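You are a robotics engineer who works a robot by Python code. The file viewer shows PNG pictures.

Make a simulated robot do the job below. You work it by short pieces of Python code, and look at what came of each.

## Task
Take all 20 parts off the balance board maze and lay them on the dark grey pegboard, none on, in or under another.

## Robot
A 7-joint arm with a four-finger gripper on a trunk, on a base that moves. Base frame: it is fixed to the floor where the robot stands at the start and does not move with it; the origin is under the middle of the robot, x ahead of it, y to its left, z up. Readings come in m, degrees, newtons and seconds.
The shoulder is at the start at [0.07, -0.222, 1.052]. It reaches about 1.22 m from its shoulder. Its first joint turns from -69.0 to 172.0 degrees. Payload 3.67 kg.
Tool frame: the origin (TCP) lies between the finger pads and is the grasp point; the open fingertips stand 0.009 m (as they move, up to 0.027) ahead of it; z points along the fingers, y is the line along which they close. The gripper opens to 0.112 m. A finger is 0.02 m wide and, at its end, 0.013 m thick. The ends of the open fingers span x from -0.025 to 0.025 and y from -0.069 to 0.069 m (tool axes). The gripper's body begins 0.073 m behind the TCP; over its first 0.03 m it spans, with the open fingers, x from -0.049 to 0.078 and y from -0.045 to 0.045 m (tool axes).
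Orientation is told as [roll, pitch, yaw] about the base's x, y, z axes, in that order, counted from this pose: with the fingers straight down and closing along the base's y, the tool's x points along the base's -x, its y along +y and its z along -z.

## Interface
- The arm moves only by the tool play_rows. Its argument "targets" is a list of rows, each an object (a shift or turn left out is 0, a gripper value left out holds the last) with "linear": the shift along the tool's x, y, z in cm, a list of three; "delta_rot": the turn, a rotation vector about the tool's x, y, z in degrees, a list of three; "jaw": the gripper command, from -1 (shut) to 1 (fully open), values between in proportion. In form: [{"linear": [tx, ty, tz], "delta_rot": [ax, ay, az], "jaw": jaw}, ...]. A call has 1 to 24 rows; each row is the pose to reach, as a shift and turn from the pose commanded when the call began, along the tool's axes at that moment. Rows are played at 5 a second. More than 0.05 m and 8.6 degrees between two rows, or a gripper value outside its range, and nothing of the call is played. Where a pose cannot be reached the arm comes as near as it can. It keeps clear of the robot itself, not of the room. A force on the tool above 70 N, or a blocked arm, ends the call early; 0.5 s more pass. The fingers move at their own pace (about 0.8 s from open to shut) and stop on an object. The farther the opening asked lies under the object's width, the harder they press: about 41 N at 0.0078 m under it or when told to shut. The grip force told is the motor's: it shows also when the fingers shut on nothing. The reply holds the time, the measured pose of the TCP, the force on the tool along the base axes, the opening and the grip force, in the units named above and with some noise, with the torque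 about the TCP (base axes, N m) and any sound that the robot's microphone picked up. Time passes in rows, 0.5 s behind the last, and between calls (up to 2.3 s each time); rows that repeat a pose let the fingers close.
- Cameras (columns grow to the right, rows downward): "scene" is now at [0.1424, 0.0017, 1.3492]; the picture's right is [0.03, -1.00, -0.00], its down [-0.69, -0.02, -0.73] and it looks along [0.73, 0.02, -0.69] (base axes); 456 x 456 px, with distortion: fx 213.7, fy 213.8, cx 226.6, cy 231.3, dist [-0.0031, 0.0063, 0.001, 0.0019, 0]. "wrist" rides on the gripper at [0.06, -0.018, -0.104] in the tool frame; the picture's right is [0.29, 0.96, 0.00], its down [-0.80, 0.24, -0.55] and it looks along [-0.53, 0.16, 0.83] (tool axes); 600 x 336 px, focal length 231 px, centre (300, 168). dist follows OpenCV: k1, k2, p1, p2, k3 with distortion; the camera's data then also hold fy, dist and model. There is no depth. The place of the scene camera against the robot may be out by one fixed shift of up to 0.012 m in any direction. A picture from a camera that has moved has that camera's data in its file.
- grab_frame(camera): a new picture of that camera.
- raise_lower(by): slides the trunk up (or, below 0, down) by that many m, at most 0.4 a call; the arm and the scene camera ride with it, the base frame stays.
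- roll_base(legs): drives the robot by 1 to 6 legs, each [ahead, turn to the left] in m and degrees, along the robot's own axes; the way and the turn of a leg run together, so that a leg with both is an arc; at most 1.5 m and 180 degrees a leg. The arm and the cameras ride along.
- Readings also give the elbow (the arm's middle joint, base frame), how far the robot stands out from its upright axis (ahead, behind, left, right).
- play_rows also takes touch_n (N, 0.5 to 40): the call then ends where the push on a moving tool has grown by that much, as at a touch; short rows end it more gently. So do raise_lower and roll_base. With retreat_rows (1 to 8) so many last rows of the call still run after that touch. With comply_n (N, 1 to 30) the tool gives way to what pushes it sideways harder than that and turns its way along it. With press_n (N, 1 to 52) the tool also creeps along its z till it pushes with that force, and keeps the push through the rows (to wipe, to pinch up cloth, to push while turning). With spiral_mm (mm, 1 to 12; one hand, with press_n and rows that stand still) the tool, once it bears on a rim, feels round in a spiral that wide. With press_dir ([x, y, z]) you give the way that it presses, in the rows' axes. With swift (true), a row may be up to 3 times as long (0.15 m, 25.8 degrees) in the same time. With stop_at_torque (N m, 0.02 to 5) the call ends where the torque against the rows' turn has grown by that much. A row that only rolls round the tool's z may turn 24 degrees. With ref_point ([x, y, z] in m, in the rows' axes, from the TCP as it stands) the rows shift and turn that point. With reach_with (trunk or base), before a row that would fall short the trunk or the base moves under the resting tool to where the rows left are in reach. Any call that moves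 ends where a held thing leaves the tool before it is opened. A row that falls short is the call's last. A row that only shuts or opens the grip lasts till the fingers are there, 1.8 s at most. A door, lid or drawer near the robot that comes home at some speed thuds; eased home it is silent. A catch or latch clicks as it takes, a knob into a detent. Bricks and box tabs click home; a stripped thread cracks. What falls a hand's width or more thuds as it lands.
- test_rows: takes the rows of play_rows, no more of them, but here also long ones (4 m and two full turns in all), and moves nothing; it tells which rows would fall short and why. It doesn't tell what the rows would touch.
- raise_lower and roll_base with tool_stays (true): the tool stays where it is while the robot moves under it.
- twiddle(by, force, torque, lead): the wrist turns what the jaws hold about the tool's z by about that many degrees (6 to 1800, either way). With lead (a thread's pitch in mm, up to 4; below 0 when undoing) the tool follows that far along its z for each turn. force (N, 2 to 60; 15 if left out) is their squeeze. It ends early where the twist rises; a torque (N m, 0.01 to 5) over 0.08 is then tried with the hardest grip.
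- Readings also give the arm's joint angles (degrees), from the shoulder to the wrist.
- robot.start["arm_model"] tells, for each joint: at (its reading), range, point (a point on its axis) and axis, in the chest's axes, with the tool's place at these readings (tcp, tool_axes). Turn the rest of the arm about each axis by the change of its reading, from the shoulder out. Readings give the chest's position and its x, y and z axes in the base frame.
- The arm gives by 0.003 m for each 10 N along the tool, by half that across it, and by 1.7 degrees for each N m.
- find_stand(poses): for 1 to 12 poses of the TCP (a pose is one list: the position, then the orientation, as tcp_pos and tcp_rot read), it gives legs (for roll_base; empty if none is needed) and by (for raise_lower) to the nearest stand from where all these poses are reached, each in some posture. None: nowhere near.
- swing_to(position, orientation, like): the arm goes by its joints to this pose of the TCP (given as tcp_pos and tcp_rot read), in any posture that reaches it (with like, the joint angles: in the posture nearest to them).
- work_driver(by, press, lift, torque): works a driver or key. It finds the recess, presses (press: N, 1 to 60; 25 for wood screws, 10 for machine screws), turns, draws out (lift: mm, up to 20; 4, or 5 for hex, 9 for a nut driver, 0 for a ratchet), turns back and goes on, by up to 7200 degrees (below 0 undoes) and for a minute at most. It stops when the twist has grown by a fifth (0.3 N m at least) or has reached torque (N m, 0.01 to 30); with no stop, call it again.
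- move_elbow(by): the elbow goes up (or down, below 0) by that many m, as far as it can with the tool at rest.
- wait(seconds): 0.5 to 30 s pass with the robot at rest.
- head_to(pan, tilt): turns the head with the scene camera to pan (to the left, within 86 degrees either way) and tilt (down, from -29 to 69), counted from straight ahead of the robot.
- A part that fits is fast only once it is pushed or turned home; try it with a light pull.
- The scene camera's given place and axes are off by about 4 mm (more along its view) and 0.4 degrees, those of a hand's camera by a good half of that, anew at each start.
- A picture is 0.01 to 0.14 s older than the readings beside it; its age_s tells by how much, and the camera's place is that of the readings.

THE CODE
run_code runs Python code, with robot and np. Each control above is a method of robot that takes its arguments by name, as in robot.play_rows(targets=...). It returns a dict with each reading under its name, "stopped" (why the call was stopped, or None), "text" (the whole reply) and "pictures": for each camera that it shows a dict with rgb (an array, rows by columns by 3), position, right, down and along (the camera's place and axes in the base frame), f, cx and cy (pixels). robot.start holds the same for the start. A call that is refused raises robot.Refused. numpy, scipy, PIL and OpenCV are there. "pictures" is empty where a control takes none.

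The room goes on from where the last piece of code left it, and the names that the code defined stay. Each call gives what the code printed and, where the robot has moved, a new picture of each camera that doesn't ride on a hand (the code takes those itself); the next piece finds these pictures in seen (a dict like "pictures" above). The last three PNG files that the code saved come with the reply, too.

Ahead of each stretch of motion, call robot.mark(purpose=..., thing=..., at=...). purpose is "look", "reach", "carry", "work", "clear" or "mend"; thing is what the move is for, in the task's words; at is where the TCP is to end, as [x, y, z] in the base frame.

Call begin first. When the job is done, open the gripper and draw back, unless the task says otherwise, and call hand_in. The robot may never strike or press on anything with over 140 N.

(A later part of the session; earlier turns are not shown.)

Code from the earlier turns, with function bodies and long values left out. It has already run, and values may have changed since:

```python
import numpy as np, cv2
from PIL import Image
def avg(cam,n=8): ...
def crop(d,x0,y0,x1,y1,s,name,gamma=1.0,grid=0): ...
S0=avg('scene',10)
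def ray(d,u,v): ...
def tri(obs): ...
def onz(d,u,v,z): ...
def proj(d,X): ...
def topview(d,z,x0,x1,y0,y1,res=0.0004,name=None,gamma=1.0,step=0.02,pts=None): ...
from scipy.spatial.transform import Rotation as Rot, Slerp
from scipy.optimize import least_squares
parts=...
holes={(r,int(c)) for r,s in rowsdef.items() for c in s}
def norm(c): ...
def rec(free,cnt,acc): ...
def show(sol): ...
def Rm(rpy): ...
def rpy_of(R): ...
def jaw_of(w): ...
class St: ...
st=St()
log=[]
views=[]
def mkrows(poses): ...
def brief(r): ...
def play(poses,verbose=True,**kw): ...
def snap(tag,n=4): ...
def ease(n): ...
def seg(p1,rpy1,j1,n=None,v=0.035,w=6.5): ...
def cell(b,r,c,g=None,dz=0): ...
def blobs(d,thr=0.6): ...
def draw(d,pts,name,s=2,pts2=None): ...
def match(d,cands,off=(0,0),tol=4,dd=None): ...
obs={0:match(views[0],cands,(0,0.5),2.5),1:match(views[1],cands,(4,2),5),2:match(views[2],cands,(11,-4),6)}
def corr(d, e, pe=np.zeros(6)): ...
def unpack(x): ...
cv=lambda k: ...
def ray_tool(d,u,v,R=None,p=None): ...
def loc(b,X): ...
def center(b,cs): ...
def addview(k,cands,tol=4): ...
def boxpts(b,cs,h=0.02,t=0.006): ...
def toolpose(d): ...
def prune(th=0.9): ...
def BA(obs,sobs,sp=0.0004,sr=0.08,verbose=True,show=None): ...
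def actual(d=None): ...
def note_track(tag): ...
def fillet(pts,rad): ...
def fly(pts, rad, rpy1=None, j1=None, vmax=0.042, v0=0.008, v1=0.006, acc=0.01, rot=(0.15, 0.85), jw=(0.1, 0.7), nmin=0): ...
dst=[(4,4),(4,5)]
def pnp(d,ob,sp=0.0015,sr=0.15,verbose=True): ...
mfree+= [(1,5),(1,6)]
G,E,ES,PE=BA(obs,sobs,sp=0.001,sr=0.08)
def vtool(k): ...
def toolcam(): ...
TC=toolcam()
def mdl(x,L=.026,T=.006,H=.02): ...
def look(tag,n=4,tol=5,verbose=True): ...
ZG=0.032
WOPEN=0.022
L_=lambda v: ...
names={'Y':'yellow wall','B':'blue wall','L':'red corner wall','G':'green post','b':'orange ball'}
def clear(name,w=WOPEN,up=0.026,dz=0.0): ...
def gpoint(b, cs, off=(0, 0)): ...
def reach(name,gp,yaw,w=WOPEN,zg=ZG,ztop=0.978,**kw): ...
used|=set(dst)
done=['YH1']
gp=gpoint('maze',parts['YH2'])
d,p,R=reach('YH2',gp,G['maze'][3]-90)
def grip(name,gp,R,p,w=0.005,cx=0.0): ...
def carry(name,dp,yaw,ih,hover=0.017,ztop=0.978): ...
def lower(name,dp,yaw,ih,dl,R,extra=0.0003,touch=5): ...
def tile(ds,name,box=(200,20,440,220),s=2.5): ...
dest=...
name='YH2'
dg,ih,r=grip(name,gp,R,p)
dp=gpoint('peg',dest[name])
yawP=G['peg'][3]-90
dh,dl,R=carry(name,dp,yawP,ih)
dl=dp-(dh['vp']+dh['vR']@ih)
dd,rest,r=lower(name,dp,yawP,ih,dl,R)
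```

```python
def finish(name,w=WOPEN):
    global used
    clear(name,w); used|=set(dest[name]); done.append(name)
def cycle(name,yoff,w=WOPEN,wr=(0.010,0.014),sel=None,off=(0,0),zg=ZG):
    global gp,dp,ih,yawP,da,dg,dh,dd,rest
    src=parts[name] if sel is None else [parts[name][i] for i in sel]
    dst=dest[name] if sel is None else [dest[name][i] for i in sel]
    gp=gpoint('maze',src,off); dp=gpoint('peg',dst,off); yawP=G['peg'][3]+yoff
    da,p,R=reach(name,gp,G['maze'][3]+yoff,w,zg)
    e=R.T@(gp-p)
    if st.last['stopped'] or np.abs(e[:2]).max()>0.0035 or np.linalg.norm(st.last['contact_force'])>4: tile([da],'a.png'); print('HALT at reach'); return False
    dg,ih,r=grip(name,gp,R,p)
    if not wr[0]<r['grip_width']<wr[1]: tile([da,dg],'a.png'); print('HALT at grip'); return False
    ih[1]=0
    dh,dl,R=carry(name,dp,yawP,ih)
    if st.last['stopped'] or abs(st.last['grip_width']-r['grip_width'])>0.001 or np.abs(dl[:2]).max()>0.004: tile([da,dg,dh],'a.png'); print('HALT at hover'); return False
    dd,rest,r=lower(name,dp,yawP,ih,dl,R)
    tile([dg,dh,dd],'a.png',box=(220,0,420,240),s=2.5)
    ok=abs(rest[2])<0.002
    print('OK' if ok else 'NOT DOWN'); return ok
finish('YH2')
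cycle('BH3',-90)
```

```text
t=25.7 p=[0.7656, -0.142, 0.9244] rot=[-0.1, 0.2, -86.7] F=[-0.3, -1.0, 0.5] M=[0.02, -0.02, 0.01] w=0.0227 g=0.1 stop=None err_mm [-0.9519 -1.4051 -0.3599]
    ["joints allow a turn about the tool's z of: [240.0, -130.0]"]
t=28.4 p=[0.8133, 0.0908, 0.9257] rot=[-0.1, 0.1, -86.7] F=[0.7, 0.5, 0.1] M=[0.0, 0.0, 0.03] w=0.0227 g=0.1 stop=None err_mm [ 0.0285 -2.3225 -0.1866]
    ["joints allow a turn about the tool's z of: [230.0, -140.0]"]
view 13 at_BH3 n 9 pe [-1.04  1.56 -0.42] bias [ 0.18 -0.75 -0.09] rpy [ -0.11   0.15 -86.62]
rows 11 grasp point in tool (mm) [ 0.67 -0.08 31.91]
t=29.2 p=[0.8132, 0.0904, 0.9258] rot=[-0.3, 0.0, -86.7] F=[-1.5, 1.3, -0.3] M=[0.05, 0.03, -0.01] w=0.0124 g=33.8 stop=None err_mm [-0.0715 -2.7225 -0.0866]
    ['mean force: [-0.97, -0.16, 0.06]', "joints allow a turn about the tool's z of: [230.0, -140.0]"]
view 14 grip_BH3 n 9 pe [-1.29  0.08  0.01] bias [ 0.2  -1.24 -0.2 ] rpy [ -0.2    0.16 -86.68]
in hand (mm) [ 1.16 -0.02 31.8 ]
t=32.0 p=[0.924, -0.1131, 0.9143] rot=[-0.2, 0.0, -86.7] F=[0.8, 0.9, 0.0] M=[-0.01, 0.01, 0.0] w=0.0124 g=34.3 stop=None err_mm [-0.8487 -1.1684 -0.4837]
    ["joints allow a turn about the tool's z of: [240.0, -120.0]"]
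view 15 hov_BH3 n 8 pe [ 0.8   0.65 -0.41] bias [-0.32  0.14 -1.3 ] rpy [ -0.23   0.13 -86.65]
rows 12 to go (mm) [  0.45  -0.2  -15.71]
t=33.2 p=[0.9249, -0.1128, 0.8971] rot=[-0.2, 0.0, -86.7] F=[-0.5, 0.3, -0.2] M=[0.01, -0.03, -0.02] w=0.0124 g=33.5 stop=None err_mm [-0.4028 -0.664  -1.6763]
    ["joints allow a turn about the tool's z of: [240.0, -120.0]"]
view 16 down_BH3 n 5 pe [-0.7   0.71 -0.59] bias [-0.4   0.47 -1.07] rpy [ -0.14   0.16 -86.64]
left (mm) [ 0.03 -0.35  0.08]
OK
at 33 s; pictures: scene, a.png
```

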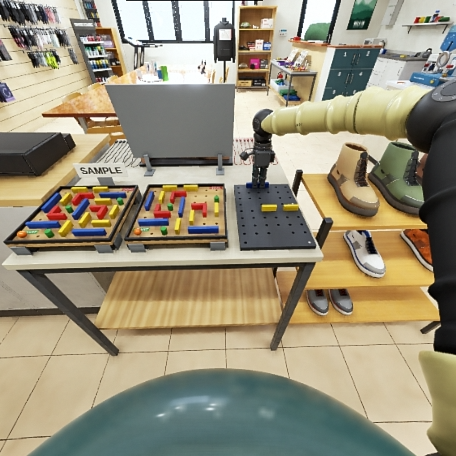

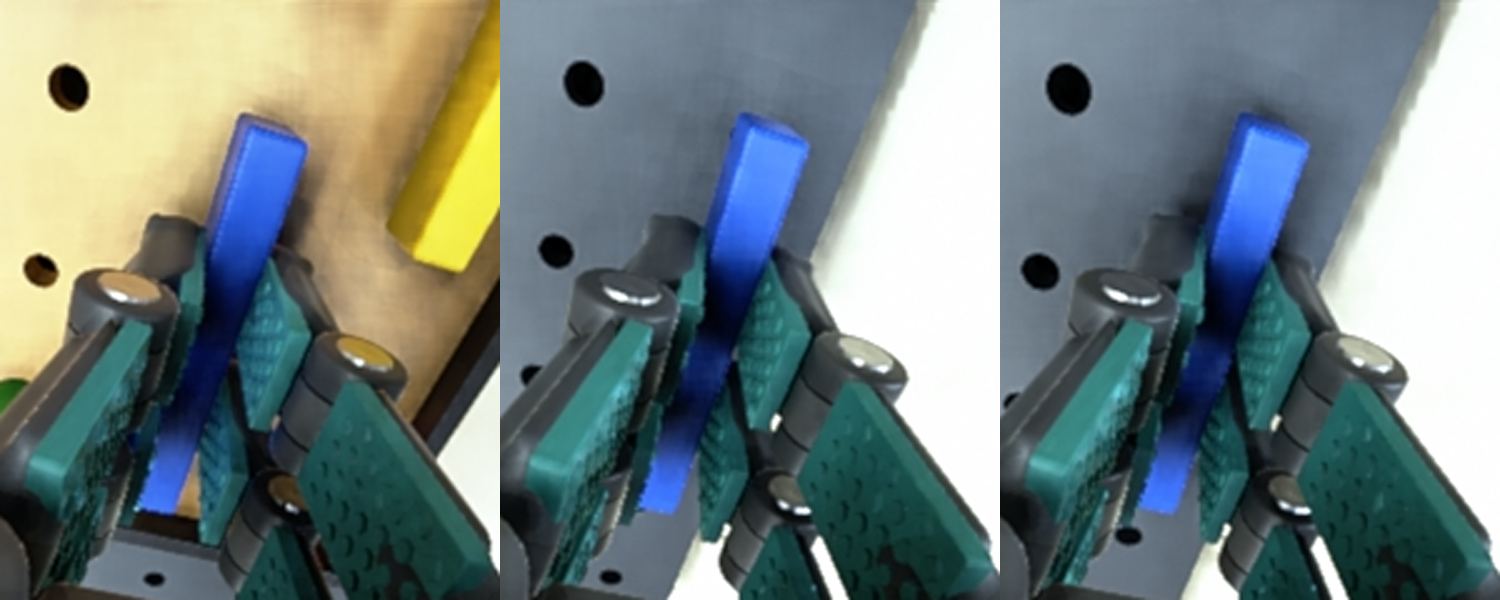

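```python
print(st.last['joint angles'],st.last['elbow'])
finish('BH3')
cycle('YH4',-90)
print(st.last['joint angles'],st.last['elbow'])
```

```text
[114.9, 19.1, 50.8, 69.3, 124.4, 73.0, -56.8] [0.5331, -0.3667, 1.2421]
t=34.7 p=[0.9239, -0.1118, 0.9239] rot=[-0.2, 0.0, -86.7] F=[-0.1, 0.1, -0.1] M=[0.04, -0.04, 0.02] w=0.0222 g=0.1 stop=None err_mm [-1.4028  0.336  -0.8763]
    ["joints allow a turn about the tool's z of: [240.0, -120.0]"]
t=37.6 p=[0.8485, 0.1567, 0.9241] rot=[-0.2, 0.0, -86.7] F=[-0.4, 0.2, 0.2] M=[-0.02, -0.01, 0.03] w=0.0222 g=0.1 stop=None err_mm [-1.1456  1.3122 -1.7866]
    ["joints allow a turn about the tool's z of: [230.0, -140.0]"]
view 17 at_YH4 n 4 pe [-0.76  0.49 -0.02] bias [-0.55  1.67 -1.44] rpy [ -0.2    0.07 -86.61]
rows 12 grasp point in tool (mm) [-1.73  0.56 30.56]
t=38.5 p=[0.8507, 0.1558, 0.9238] rot=[-0.3, 0.0, -86.7] F=[-0.8, -0.7, 0.6] M=[-0.01, 0.0, 0.04] w=0.0120 g=26.6 stop=None err_mm [ 1.0544  0.4122 -2.0866]
    ['mean force: [-0.09, -0.29, 0.16]', "joints allow a turn about the tool's z of: [230.0, -140.0]"]
view 18 grip_YH4 n 5 pe [-0.15 -0.35  0.22] bias [-0.16  0.81 -2.15] rpy [ -0.35   0.07 -86.64]
in hand (mm) [-0.86  0.3  29.85]
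t=41.6 p=[0.8857, -0.1343, 0.9125] rot=[-0.2, 0.0, -86.7] F=[0.0, -0.2, -0.7] M=[0.03, 0.02, 0.04] w=0.0120 g=26.6 stop=None err_mm [-0.2599 -2.0923 -0.3319]
    ["joints allow a turn about the tool's z of: [240.0, -120.0]"]
view 19 hov_YH4 n 9 pe [ 0.54  0.63 -0.56] bias [ 0.11 -1.08 -0.67] rpy [ -0.23   0.19 -86.65]
rows 13 to go (mm) [  0.01   0.99 -16.33]
t=42.8 p=[0.885, -0.1319, 0.8971] rot=[0.1, 0.1, -86.7] F=[-0.2, -0.9, 0.1] M=[-0.08, 0.0, 0.0] w=0.0120 g=26.1 stop=None err_mm [-0.9725 -0.678   0.8973]
    ["joints allow a turn about the tool's z of: [240.0, -120.0]"]
view 20 down_YH4 n 6 pe [0.45 0.55 0.27] bias [-0.06 -0.5   0.03] rpy [  0.08   0.16 -86.69]
left (mm) [ 0.02 -0.57 -0.4 ]
OK
[118.1, 23.2, 49.1, 78.2, 123.0, 70.1, -53.6] [0.5133, -0.3967, 1.2638]
at 43 s; pictures: scene, a.png
```

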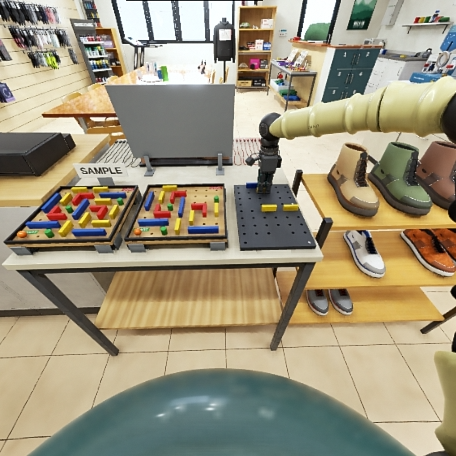

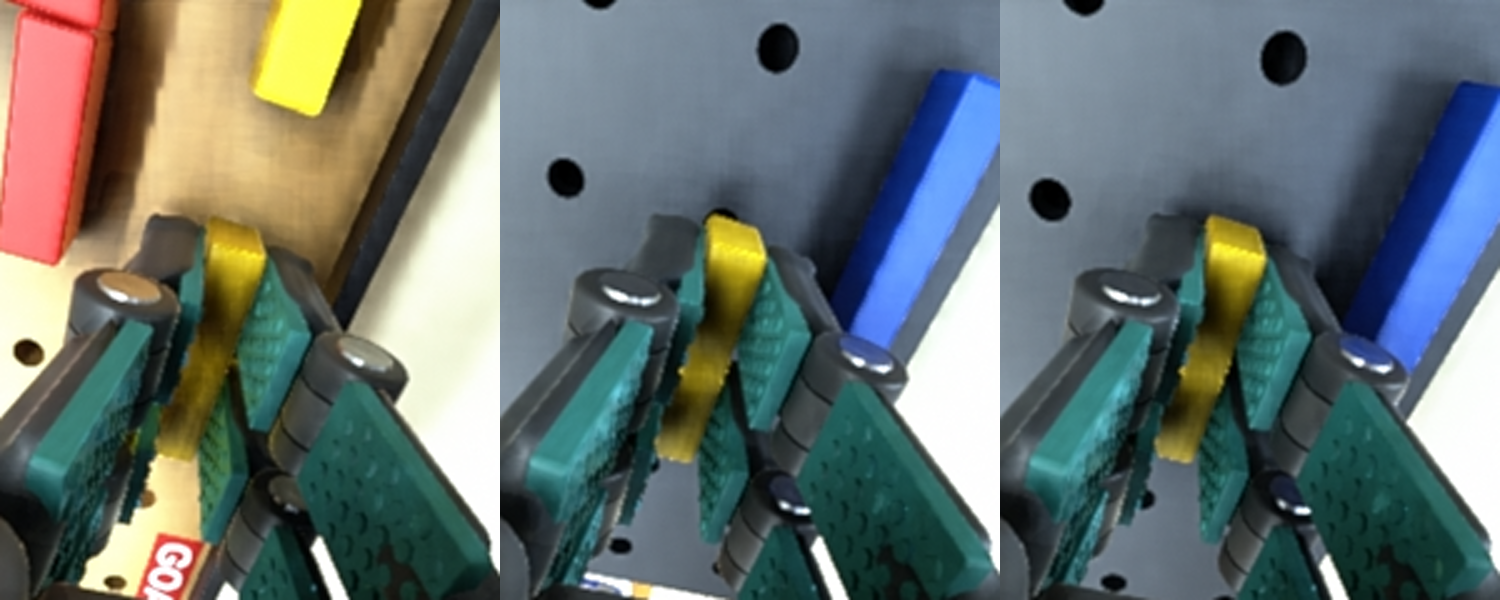

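```python
Sc=corr(S0,ES)
for x in (0.88,0.90,0.92,0.94,0.96):
    for uv in [(124.5,163),(127,176.5),(74,163.5)]:
        o,r_=ray(Sc,*uv); print(x,uv,o+r_*(x-o[0])/r_[0],end=' | ')
    print()
print('sample far right corner',onz(Sc,137,185,0.902))
crop(views[0],340,200,440,290,8,'a.png',grid=10)
crop(views[18],0,0,600,336,2,'b.png',grid=50)
```

```text
0.88 (124.5, 163) [0.88   0.3972 0.9895] | 0.88 (127, 176.5) [0.88   0.4058 0.9336] | 0.88 (74, 163.5) [0.88   0.5908 0.9854] | 
0.9 (124.5, 163) [0.9    0.4079 0.9798] | 0.9 (127, 176.5) [0.9    0.4168 0.9224] | 0.9 (74, 163.5) [0.9    0.6067 0.9756] | 
0.92 (124.5, 163) [0.92   0.4187 0.9701] | 0.92 (127, 176.5) [0.92   0.4277 0.9112] | 0.92 (74, 163.5) [0.92   0.6227 0.9658] | 
0.94 (124.5, 163) [0.94   0.4295 0.9604] | 0.94 (127, 176.5) [0.94   0.4387 0.9   ] | 0.94 (74, 163.5) [0.94   0.6387 0.956 ] | 
0.96 (124.5, 163) [0.96   0.4402 0.9507] | 0.96 (127, 176.5) [0.96   0.4497 0.8888] | 0.96 (74, 163.5) [0.96   0.6546 0.9462] | 
sample far right corner [0.8701 0.372  0.902 ]
at 43 s; pictures: a.png, b.png
```

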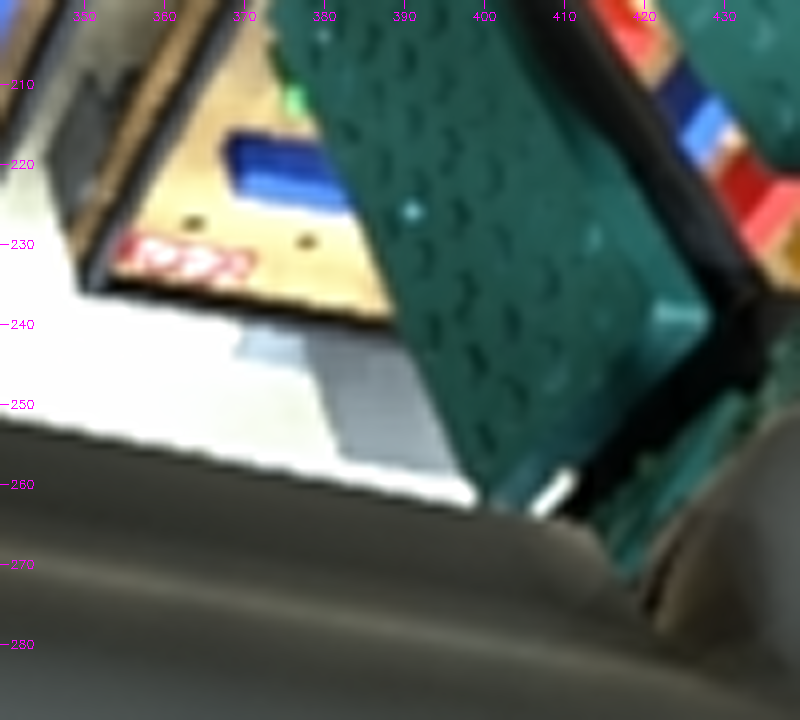

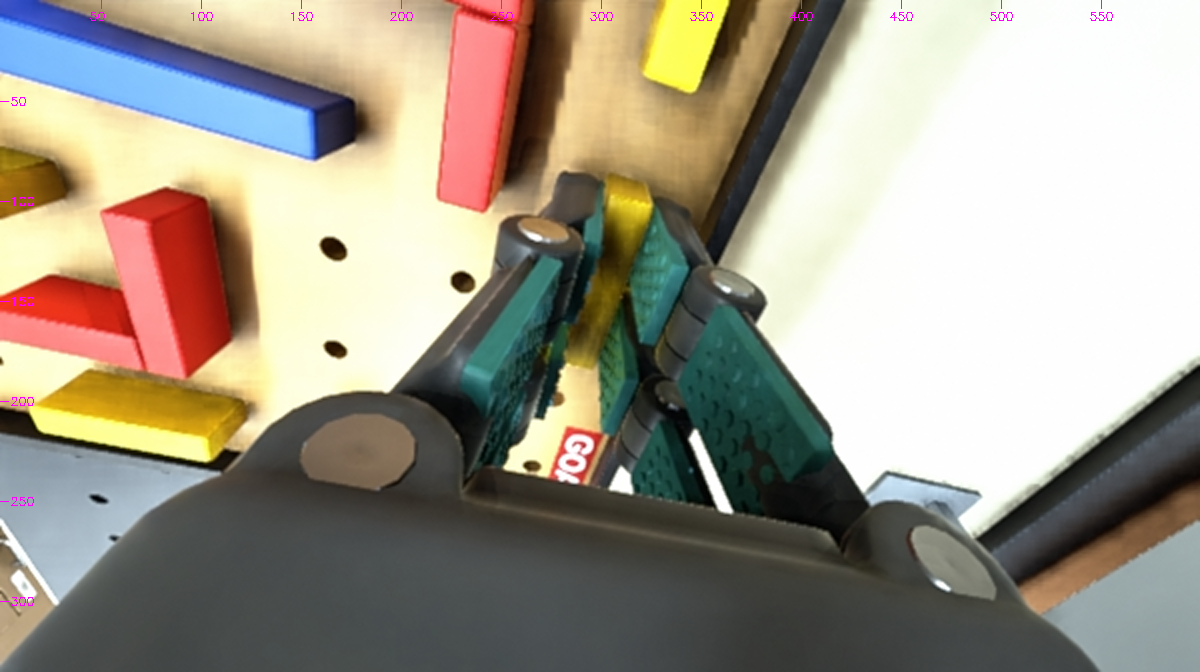

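```python
finish('YH4')
cycle('YH3',-90)
print(st.last['joint angles'],st.last['elbow'])
```

```text
t=44.2 p=[0.8853, -0.1314, 0.9234] rot=[0.1, 0.1, -86.7] F=[-0.2, 0.0, -0.2] M=[0.0, -0.01, -0.02] w=0.0225 g=0.0 stop=None err_mm [-0.6725 -0.178   1.1973]
    ["joints allow a turn about the tool's z of: [240.0, -120.0]"]
t=47.4 p=[0.845, 0.2371, 0.9237] rot=[0.0, 0.1, -86.8] F=[0.2, 1.0, -0.7] M=[0.01, 0.01, 0.02] w=0.0225 g=0.1 stop=None err_mm [ 0.0954  1.8524 -2.1866]
    ["joints allow a turn about the tool's z of: [220.0, -140.0]"]
view 21 at_YH3 n 4 pe [-1.72  0.47 -0.29] bias [-0.74  2.14 -2.68] rpy [  0.02   0.01 -86.77]
rows 14 grasp point in tool (mm) [-2.18  0.61 29.32]
t=48.3 p=[0.8438, 0.2374, 0.9243] rot=[0.0, 0.0, -86.8] F=[0.1, -1.1, 0.1] M=[-0.04, -0.01, -0.02] w=0.0121 g=26.8 stop=None err_mm [-1.1046  2.1524 -1.5866]
    ['mean force: [0.05, 0.04, 0.02]', "joints allow a turn about the tool's z of: [220.0, -140.0]"]
view 22 grip_YH3 n 3 pe [-0.93  0.4  -0.33] bias [-0.45  1.78 -1.82] rpy [  0.02   0.01 -86.78]
in hand (mm) [-1.81  0.34 30.18]
t=51.5 p=[0.76, -0.0597, 0.9153] rot=[0.0, 0.1, -86.8] F=[0.2, -0.9, -0.4] M=[0.03, 0.0, 0.02] w=0.0121 g=27.0 stop=None err_mm [-1.4624 -1.3465  2.1364]
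    ["joints allow a turn about the tool's z of: [240.0, -140.0]"]
view 23 hov_YH3 n 14 pe [-0.38  0.56  0.34] bias [-1.46 -1.09  1.78] rpy [  0.01   0.1  -86.75]
rows 14 to go (mm) [  1.47   1.04 -18.77]
t=52.8 p=[0.7607, -0.0578, 0.9034] rot=[-0.1, -0.2, -86.8] F=[-1.5, -2.7, -1.0] M=[-0.08, 0.06, -0.02] w=0.0121 g=26.7 stop=stopped in row 4: the force on the tool changed by as much as was asked; the commanded pose now lies on the row's line, as far along as the tool got err_mm [-2.2282 -0.4873  9.3109]
    ["joints allow a turn about the tool's z of: [240.0, -140.0]", "stopped in row 4: the force on the tool changed by as much as was asked; the commanded pose now lies on the row's line, as far along as the tool got"]
view 24 down_YH3 n 13 pe [-0.54  0.42 -0.24] bias [ 0.9  -0.07  0.88] rpy [ -0.12  -0.05 -86.77]
left (mm) [-0.07 -0.45 -8.11]
NOT DOWN
[125.5, 23.0, 48.7, 97.5, 122.3, 64.4, -38.4] [0.4806, -0.3992, 1.3161]
at 53 s; pictures: scene, a.png
```

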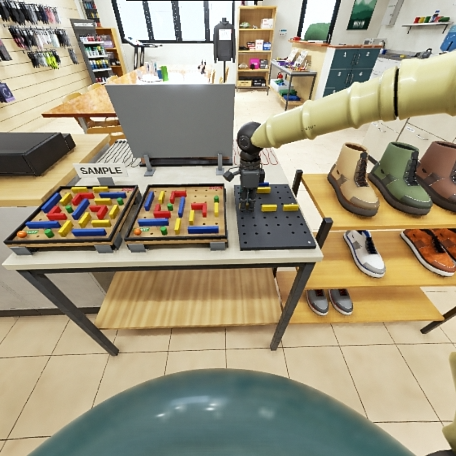

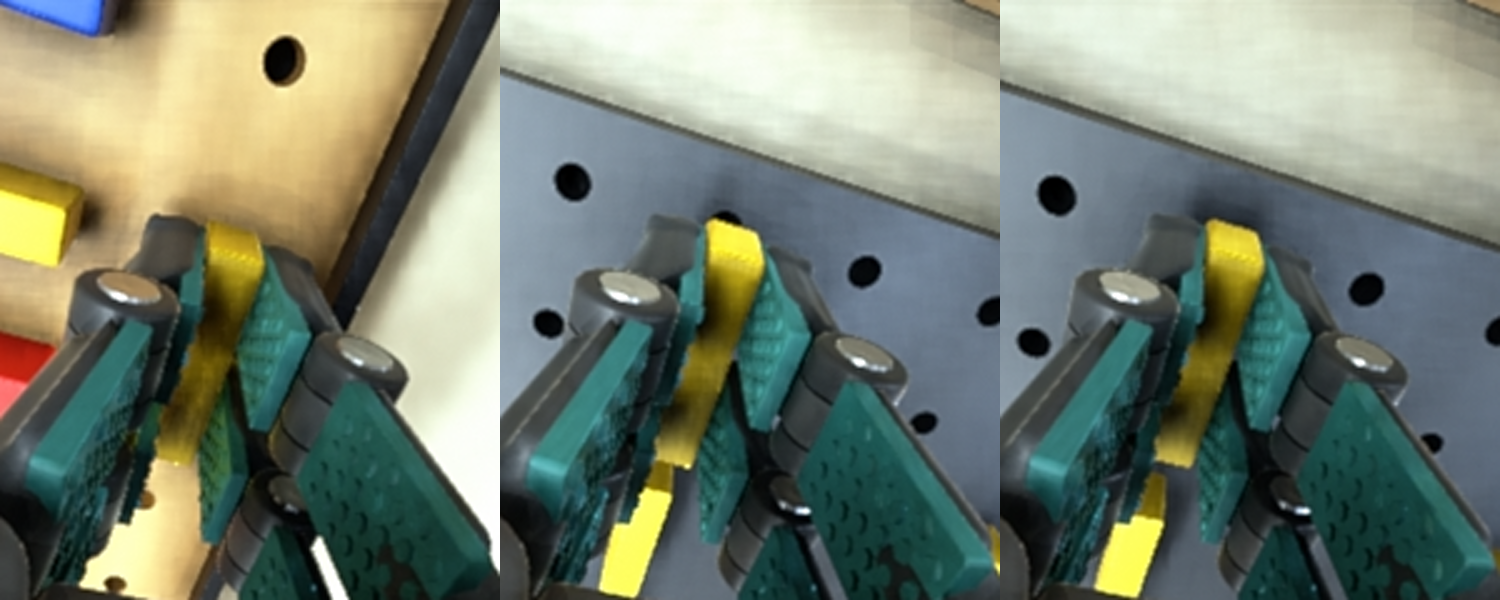

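```python
from scipy.ndimage import map_coordinates
def colr(rgb,kind):
    r,g,b=[rgb[...,i].astype(float) for i in range(3)]
    return {'Y':(r+g)/2-b,'B':b-(r+g)/2,'L':r-(g+b)/2,'G':g-(r+b)/2,'b':r-b}[kind]
def endedge(d,kind,xs,y,z):
    uv=proj(TC,np.stack([xs,np.full(len(xs),y),np.full(len(xs),z)],1))
    return map_coordinates(colr(d['rgb'],kind),[uv[:,1],uv[:,0]],order=1)
def ends(d,kind,half,zb,ys=(-0.003,0,0.003)):
    out=[]
    for sgn,z in ((1,zb if half<0.045 else zb-0.01),(-1,zb-0.02)):
        xs=sgn*(half+np.linspace(-0.005,0.005,101))
        pr=np.mean([endedge(d,kind,xs,y,z) for y in ys],0)
        gr=-np.gradient(cv2.GaussianBlur(pr[None],(0,0),3)[0]);k=gr.argmax();out.append(xs[k])
    return np.array(out)*1e3
for k,zb,ihx in [(7,.029,1.2),(8,.029,1.2),(11,.0335,-.28),(12,.0335,-.28),(19,.02985,-.86),(20,.02985,-.86),(23,.0302,-1.81),(24,.0302,-1.81)]:
    e=ends(views[k],'Y',0.026,zb);print(k,views[k]['tag'],e,'mid %.2f len %.2f'%(e.mean(),e[0]-e[1]),'assumed',ihx)
tile([views[8],views[12],views[20],views[24]],'a.png',box=(270,70,340,200),s=5)
print(st.p,st.last['tcp_pos'],views[24]['vp'])
```

```text
7 hov1 [ 27.4 -25.4] mid 1.00 len 52.80 assumed 1.2
8 down1 [ 27.2 -25.2] mid 1.00 len 52.40 assumed 1.2
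11 hov_YH2 [ 26.5 -28.9] mid -1.20 len 55.40 assumed -0.28
12 down_YH2 [ 26.3 -28.8] mid -1.25 len 55.10 assumed -0.28
19 hov_YH4 [ 26.4 -28.3] mid -0.95 len 54.70 assumed -0.86
20 down_YH4 [ 26.  -28.3] mid -1.15 len 54.30 assumed -0.86
23 hov_YH3 [ 25.4 -30.1] mid -2.35 len 55.50 assumed -1.81
24 down_YH3 [ 25.2 -30.2] mid -2.50 len 55.40 assumed -1.81
[ 0.7607 -0.0578  0.9034] [0.7607, -0.0578, 0.9034] [ 0.7616 -0.0579  0.9043]
at 53 s; pictures: a.png
```

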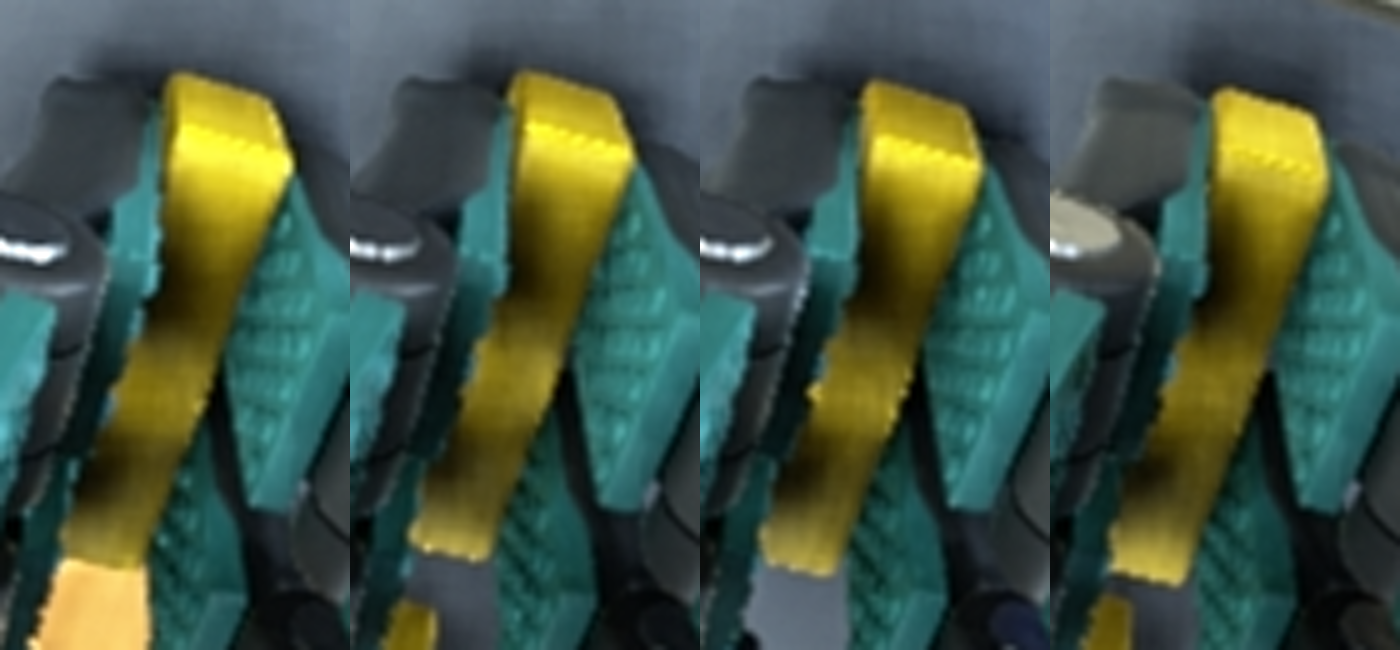

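```python
def play(poses,verbose=True,**kw):
    p0=st.p.copy()
    r=robot.play_rows(targets=mkrows(poses),**kw)
    if r['stopped']:
        # the command now lies on the rows' line, as far as the tool got
        pts=[p0]+[np.array(q[0],float) for q in poses]; m=np.array(r['tcp_pos']); best=None
        for i in range(len(poses)):
            a,b=pts[i],pts[i+1]; t=np.clip((m-a)@(b-a)/max((b-a)@(b-a),1e-12),0,1); q=a+t*(b-a)
            if best is None or np.linalg.norm(q-m)<best[0]: best=(np.linalg.norm(q-m),q,poses[i][1],poses[i][2])
        st.p,st.R,st.jaw=best[1],best[2],best[3]
    else:
        st.p=np.array(poses[-1][0],float); st.R=poses[-1][1]; st.jaw=poses[-1][2]
    st.last=r; log.append({k:v for k,v in r.items() if k!='pictures'})
    if verbose:
        print(brief(r))
        ex=[l for l in r['text'].split('\n') if not any(l.startswith(k) for k in ('time_s','tcp_','contact_force','moment','grip_width','grasp_force','joint angles','elbow','trunk travel','robot x','stands out','chest ','head pan','joints allow','mean force','stopped'))]
        if ex: print('   ',ex)
    return r
st.p=np.array([0.7629,-0.0573,0.9034]); st.R=Rm([0,0,yawP])
p0=st.p.copy(); dl=np.array([-0.0003,-0.0007,-0.0083])
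r=play([(p0+dl*[1,1,0.4],st.R,st.jaw),(p0+dl,st.R,st.jaw)],touch_n=10)
dd,p,R=look('down2_YH3'); print('left',(dp-(p+R@ih))*1e3)
tile([views[24],dd],'a.png')
```

```text
t=53.6 p=[0.7613, -0.058, 0.8955] rot=[-0.1, -0.3, -86.8] F=[-0.5, -4.9, 0.5] M=[-0.14, 0.01, -0.03] w=0.0121 g=26.7 stop=None
view 25 down2_YH3 n 12 pe [-0.69  0.44 -0.  ] bias [-1.04  0.2   0.95] rpy [ -0.1   -0.18 -86.8 ]
left [-0.0467 -0.4616  0.1046]
at 54 s; pictures: scene, a.png
```

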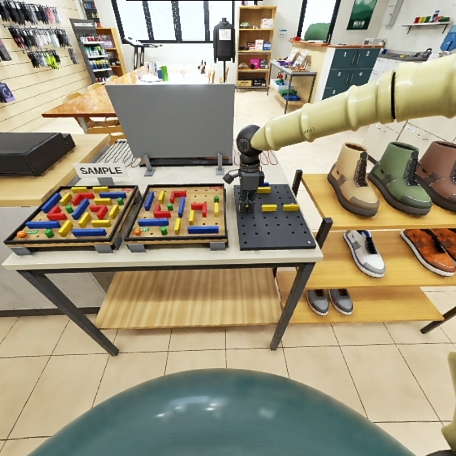

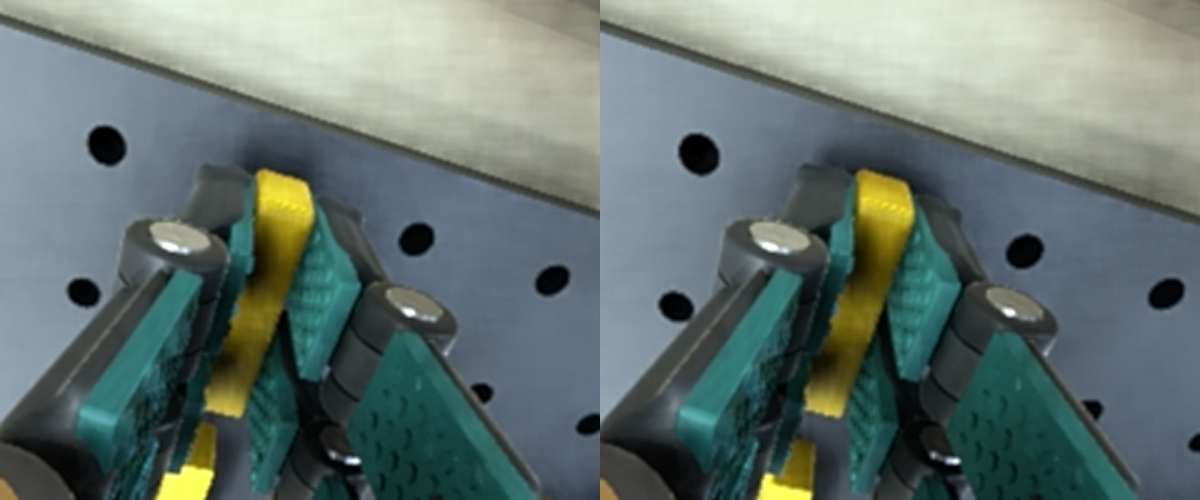

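```python
lower.__defaults__=(0.0003,10)
finish('YH3')
cycle('BH2',-90)
```

```text
t=55.9 p=[0.7622, -0.0581, 0.9213] rot=[-0.2, 0.2, -86.8] F=[-1.3, -0.5, 0.5] M=[0.0, 0.04, 0.01] w=0.0223 g=0.0 stop=None
t=58.9 p=[0.6425, 0.2446, 0.9253] rot=[-0.2, 0.2, -86.8] F=[0.0, -0.7, -0.8] M=[0.0, 0.01, 0.02] w=0.0223 g=0.0 stop=None
view 26 at_BH2 n 3 pe [-0.99 -0.29  0.14] bias [-1.93  0.29 -1.15] rpy [ -0.3    0.21 -86.82]
rows 13 grasp point in tool (mm) [-0.5   2.07 30.84]
t=59.9 p=[0.6448, 0.2439, 0.9263] rot=[-0.1, 0.2, -86.8] F=[-4.4, 0.3, 1.7] M=[0.01, 0.1, -0.05] w=0.0122 g=26.5 stop=None
view 27 grip_BH2 n 4 pe [-1.25 -0.39 -0.63] bias [-2.27 -0.    0.05] rpy [ -0.12   0.2  -86.77]
in hand (mm) [-0.24  0.27 32.03]
t=63.2 p=[0.7207, -0.0833, 0.9159] rot=[0.0, 0.2, -86.8] F=[-0.7, -0.2, 0.0] M=[0.01, -0.03, -0.01] w=0.0122 g=26.6 stop=None
view 28 hov_BH2 n 12 pe [ 0.17  1.17 -0.44] bias [-2.   -0.83  0.76] rpy [  0.14   0.21 -86.84]
rows 14 to go (mm) [  1.94   0.71 -17.76]
t=64.3 p=[0.7229, -0.083, 0.898] rot=[-0.2, 0.1, -86.7] F=[-1.7, -0.2, 0.3] M=[0.01, 0.07, -0.08] w=0.0122 g=27.1 stop=None
view 29 down_BH2 n 11 pe [-0.47  1.16 -0.2 ] bias [-1.75 -0.61  0.56] rpy [ -0.23   0.11 -86.67]
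left (mm) [-0.05 -0.15  0.5 ]
OK
at 64 s; pictures: scene, a.png
```

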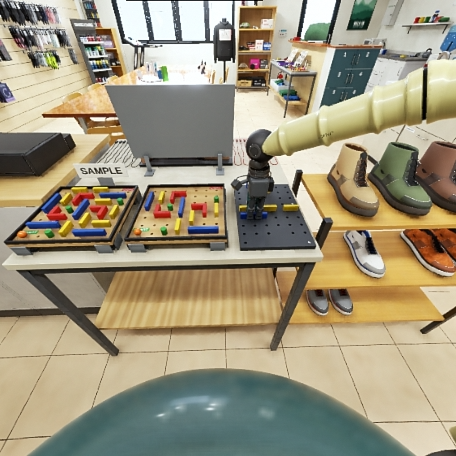

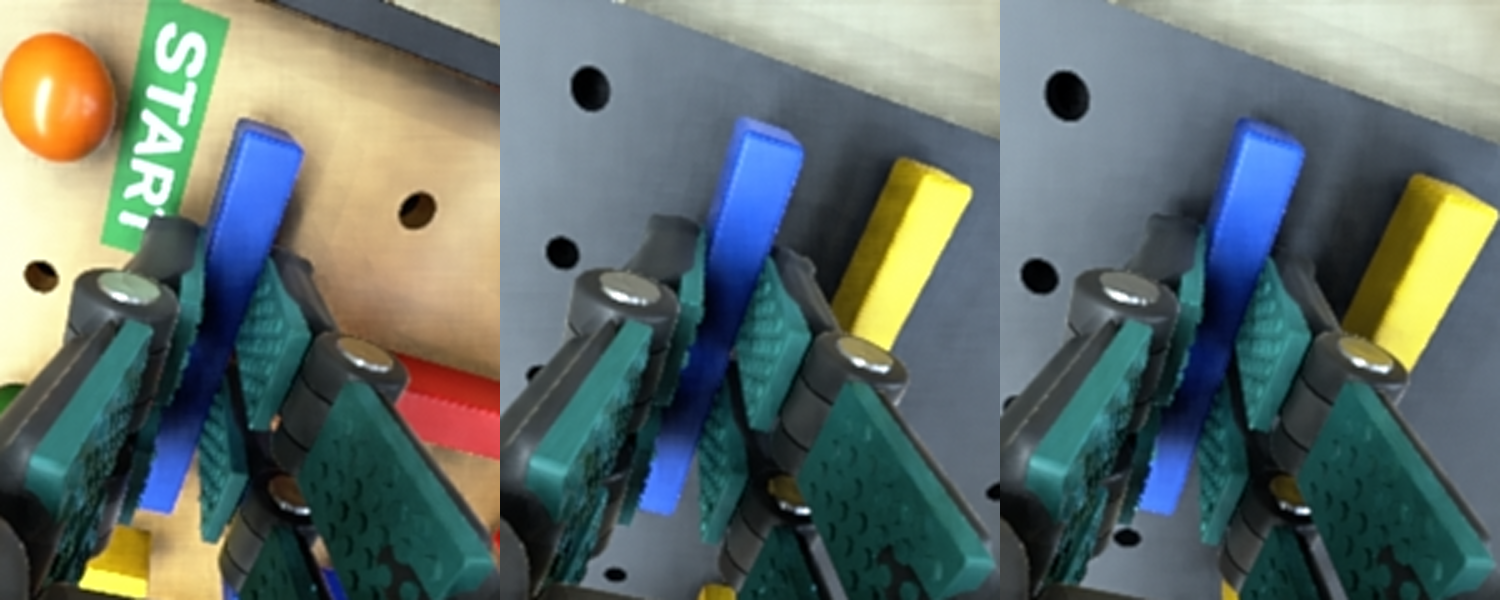

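```python
def rebase(k=0.6):
    b=np.mean([v['vp']-v['cmd'] for v in views[-4:]],0); st.p=st.p+k*b; print('rebase mm',np.round(k*b*1e3,2))
finish('BH2'); rebase()
cycle('BH1',-90)
```

```text
t=65.7 p=[0.7228, -0.0827, 0.9228] rot=[-0.2, 0.1, -86.7] F=[0.4, -0.1, -0.2] M=[0.02, -0.05, -0.01] w=0.0227 g=0.1 stop=None
rebase mm [-1.19 -0.17  0.03]
t=68.0 p=[0.6138, 0.0793, 0.9254] rot=[-0.2, 0.0, -86.7] F=[-1.0, -0.6, 0.1] M=[-0.03, -0.01, -0.02] w=0.0227 g=0.0 stop=None
view 30 at_BH1 n 8 pe [ 0.2   0.63 -1.3 ] bias [ 0.15 -2.51 -1.09] rpy [ -0.18   0.05 -86.62]
rows 10 grasp point in tool (mm) [ 2.49  0.1  30.91]
t=68.9 p=[0.6139, 0.0784, 0.9268] rot=[-0.2, 0.1, -86.7] F=[0.0, 1.1, -0.6] M=[0.02, -0.02, -0.03] w=0.0119 g=34.7 stop=None
view 31 grip_BH1 n 7 pe [-0.75 -0.01  0.2 ] bias [ 0.35 -3.16 -0.28] rpy [ -0.22   0.11 -86.69]
in hand (mm) [ 3.12 -0.04 31.73]
t=71.7 p=[0.6846, -0.0896, 0.9153] rot=[-0.2, 0.1, -86.7] F=[0.4, 0.0, -0.1] M=[-0.01, -0.02, 0.01] w=0.0119 g=34.3 stop=None
view 32 hov_BH1 n 11 pe [-0.2   0.46 -0.13] bias [ 0.89 -0.34  1.14] rpy [ -0.16   0.16 -86.68]
rows 11 to go (mm) [ -0.79   0.25 -18.15]
t=72.9 p=[0.6832, -0.0885, 0.8979] rot=[-0.5, 0.0, -86.8] F=[-3.8, -0.8, -0.1] M=[-0.02, 0.09, -0.05] w=0.0119 g=34.6 stop=None
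view 33 down_BH1 n 8 pe [-0.48 -0.63 -0.04] bias [1.03 0.23 1.74] rpy [ -0.41   0.02 -86.72]
left (mm) [-0.01 -0.48 -0.3 ]
OK
at 73 s; pictures: scene, a.png
```

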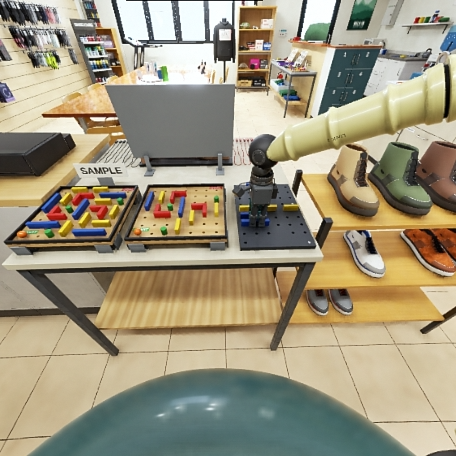

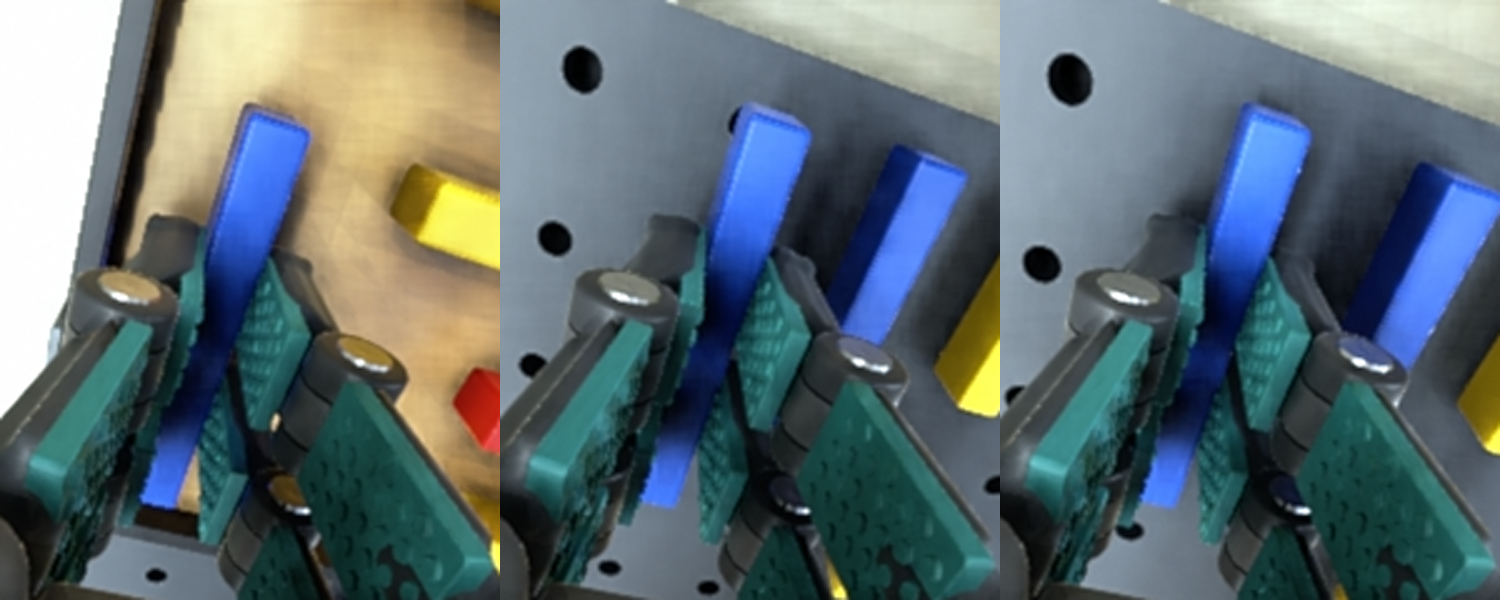

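```python
finish('BH1'); rebase(0.3)
cycle('LC',-90,sel=[0,1],off=(0,0.43))
```

```text
t=74.3 p=[0.6833, -0.0878, 0.9246] rot=[0.2, 0.0, -86.7] F=[0.5, 0.6, 1.2] M=[-0.01, -0.04, -0.02] w=0.0225 g=0.0 stop=None
rebase mm [ 0.18 -0.43  0.11]
t=77.3 p=[0.8114, 0.1767, 0.9253] rot=[0.0, 0.1, -86.7] F=[-0.2, 1.4, 0.1] M=[-0.04, -0.02, -0.01] w=0.0225 g=0.0 stop=None
view 34 at_LC n 5 pe [-0.72  1.4   0.41] bias [ 1.78  0.87 -0.48] rpy [  0.02   0.01 -86.69]
rows 13 grasp point in tool (mm) [-0.77 -1.84 31.52]
t=78.0 p=[0.8082, 0.1761, 0.9258] rot=[0.1, 0.1, -86.8] F=[-0.1, 0.6, 0.2] M=[-0.01, 0.01, 0.03] w=0.0132 g=31.1 stop=None
view 35 grip_LC n 4 pe [-0.88  0.13 -0.33] bias [ 2.03  0.48 -0.47] rpy [  0.01   0.05 -86.7 ]
in hand (mm) [-0.39 -0.22 31.53]
t=82.0 p=[0.9302, -0.2281, 0.9179] rot=[0.1, 0.1, -86.7] F=[-0.2, 0.1, 1.1] M=[0.01, 0.0, -0.01] w=0.0132 g=31.4 stop=None
view 36 hov_LC n 3 pe [-0.89  1.23  0.29] bias [-0.35  1.13  2.73] rpy [  0.16   0.09 -86.7 ]
rows 17 to go (mm) [  0.26  -1.18 -19.73]
t=83.2 p=[0.9318, -0.2288, 0.8979] rot=[0.1, 0.2, -86.8] F=[-1.5, 1.0, 3.2] M=[0.03, 0.05, -0.02] w=0.0132 g=31.6 stop=None
view 37 down_LC n 2 pe [-0.12  2.13 -0.74] bias [0.43 0.67 2.98] rpy [  0.12   0.13 -86.75]
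left (mm) [-0.75  0.44  0.06]
OK
at 83 s; pictures: scene, a.png
```

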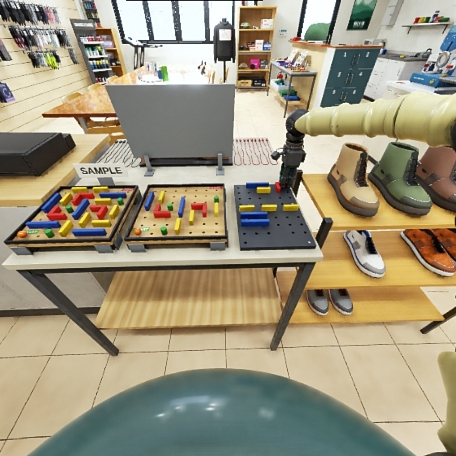

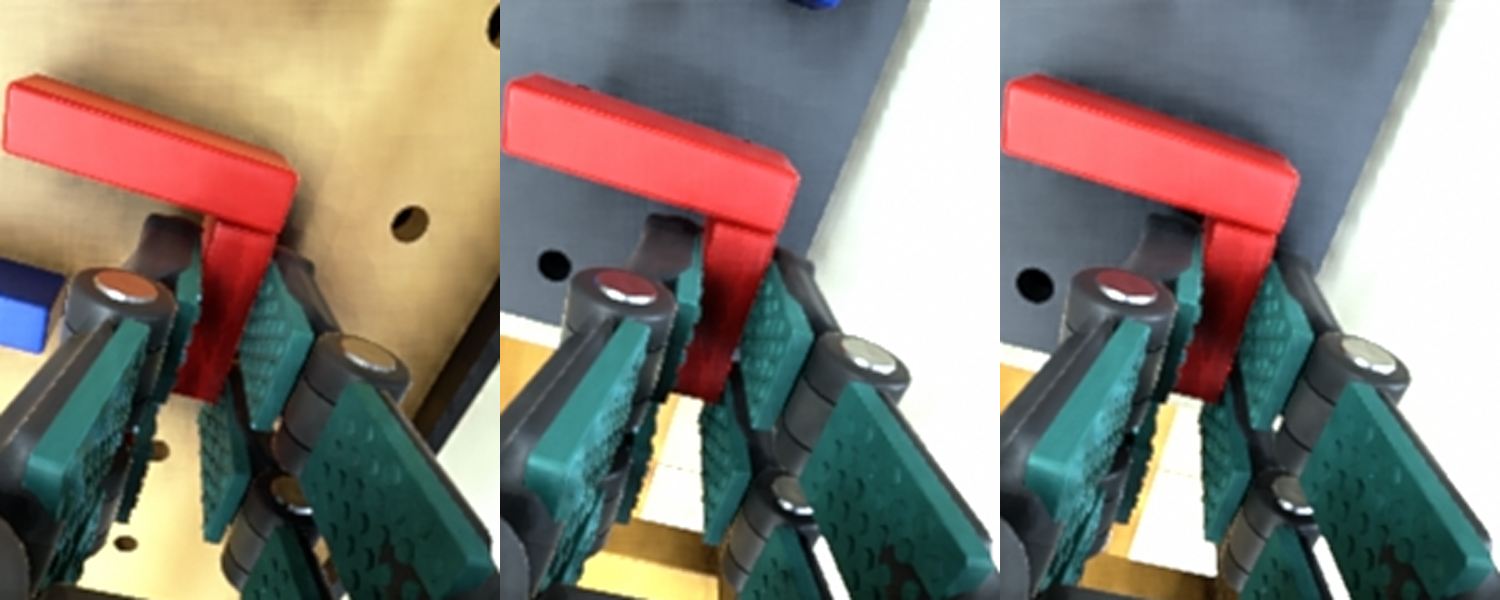

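```python
def zone(p,R): return (p[1]>0.0, int(round(rpy_of(R)[2]/90)))
def prior(zn):
    L=[PE[k] for k,v in enumerate(views) if 'vp' in v and len(obs[k])>=4 and zone(v['vp'],v['vR'])==zn]
    return (np.mean(L,0) if len(L)>=2 else np.zeros(6)),L
for zn in [(True,-1),(False,-1)]:
    m,L=prior(zn);print(zn,len(L),m[:3]*1e3,np.degrees(m[3:]),np.std(L,0)[:3]*1e3,np.degrees(np.std(L,0)[3:]))
def pnp2(d,ob,m,sp,sr):
    P=np.array([cell(*c) for c,u in ob]);U=np.array([u for c,u in ob])
    f=lambda x: np.r_[((proj(corr(d,E,x),P)-U)/0.15).ravel(),(x-m)[:3]/sp,(x-m)[3:]/np.radians(sr)]
    s=least_squares(f,m,loss='soft_l1',f_scale=2,x_scale='jac')
    return s.x,np.linalg.norm(proj(corr(d,E,s.x),P)-U,axis=1)
def look(tag,n=4,tol=5,verbose=True):
    d=snap(tag,n);k=len(views)-1
    m,L=prior(zone(*toolpose(d))); sp,sr=(0.0006,0.06) if len(L)>=2 else (0.0015,0.12)
    cands=[('maze',)+c for c in mfree]+[('peg',)+c for c in sorted(holes-used)]
    ob=match(d,cands,(0,0),tol,dd=corr(d,E,m)); x=m.copy()
    while len(ob):
        x,rr=pnp2(d,ob,m,sp,sr)
        if rr.max()<0.5:break
        ob.pop(int(rr.argmax()));x=m.copy()
    obs[k]=ob;PE[k]=x;p,R=vtool(k)
    d['cmd']=st.p.copy();d['cmdR']=st.R.copy();d['q']=st.last['joint angles'];d['vp']=p;d['vR']=R
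    if verbose: print('view',k,tag,'n',len(ob),'pe',np.round(x[:3]*1e3,2),'bias',np.round((p-st.p)*1e3,2),'rpy',np.round(rpy_of(R),2))
    return d,p,R
finish('LC'); rebase(0.3)
cycle('LA',-90,sel=[0,1],off=(0,0.43))
```

```text
(True, -1) 12 [-0.8165  0.2862 -0.1987] [0.0233 0.0065 0.0144] [0.4835 0.6263 0.4352] [0.0246 0.0283 0.0462]
(False, -1) 14 [-0.1027  0.6204 -0.235 ] [ 0.0074  0.026  -0.004 ] [0.5153 0.4194 0.4265] [0.0246 0.0399 0.0411]
t=84.7 p=[0.9326, -0.2291, 0.9222] rot=[0.1, 0.2, -86.8] F=[-0.1, 0.1, 0.4] M=[0.02, -0.05, 0.02] w=0.0223 g=0.1 stop=None
rebase mm [0.29 0.24 0.36]
t=88.6 p=[0.6867, 0.2078, 0.9255] rot=[0.1, 0.2, -86.8] F=[0.5, 0.1, 0.4] M=[-0.01, 0.0, 0.0] w=0.0223 g=0.2 stop=None
view 38 at_LA n 7 pe [-0.65  0.5  -0.37] bias [-0.97 -0.19 -0.52] rpy [  0.08   0.08 -86.68]
rows 18 grasp point in tool (mm) [ 0.09  0.93 31.49]
t=89.7 p=[0.6868, 0.2085, 0.9251] rot=[-0.2, 0.1, -86.7] F=[-3.1, -0.6, 0.0] M=[-0.02, 0.09, 0.0] w=0.0121 g=34.4 stop=None
view 39 grip_LA n 9 pe [-1.03  0.1   0.09] bias [-0.94 -0.21 -0.02] rpy [ -0.2    0.06 -86.63]
in hand (mm) [ 0.12  0.13 31.98]
t=93.2 p=[0.8842, -0.0711, 0.9151] rot=[-0.1, 0.1, -86.7] F=[-0.3, 0.3, 0.5] M=[-0.01, 0.04, -0.01] w=0.0121 g=34.2 stop=None
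view 40 hov_LA n 9 pe [ 0.49  0.46 -0.17] bias [ 1.43 -0.03 -0.14] rpy [ -0.03   0.1  -86.66]
rows 15 to go (mm) [ -1.41  -0.03 -16.86]
t=94.4 p=[0.8817, -0.0712, 0.897] rot=[-0.2, -0.1, -86.7] F=[-0.3, -2.3, 0.2] M=[-0.11, 0.06, -0.04] w=0.0121 g=34.2 stop=None
view 41 down_LA n 7 pe [-0.59  0.49  0.3 ] bias [ 1.11  0.77 -0.39] rpy [ -0.06  -0.03 -86.75]
left (mm) [ 0.34 -0.72  0.55]
OK
at 94 s; pictures: scene, a.png
```

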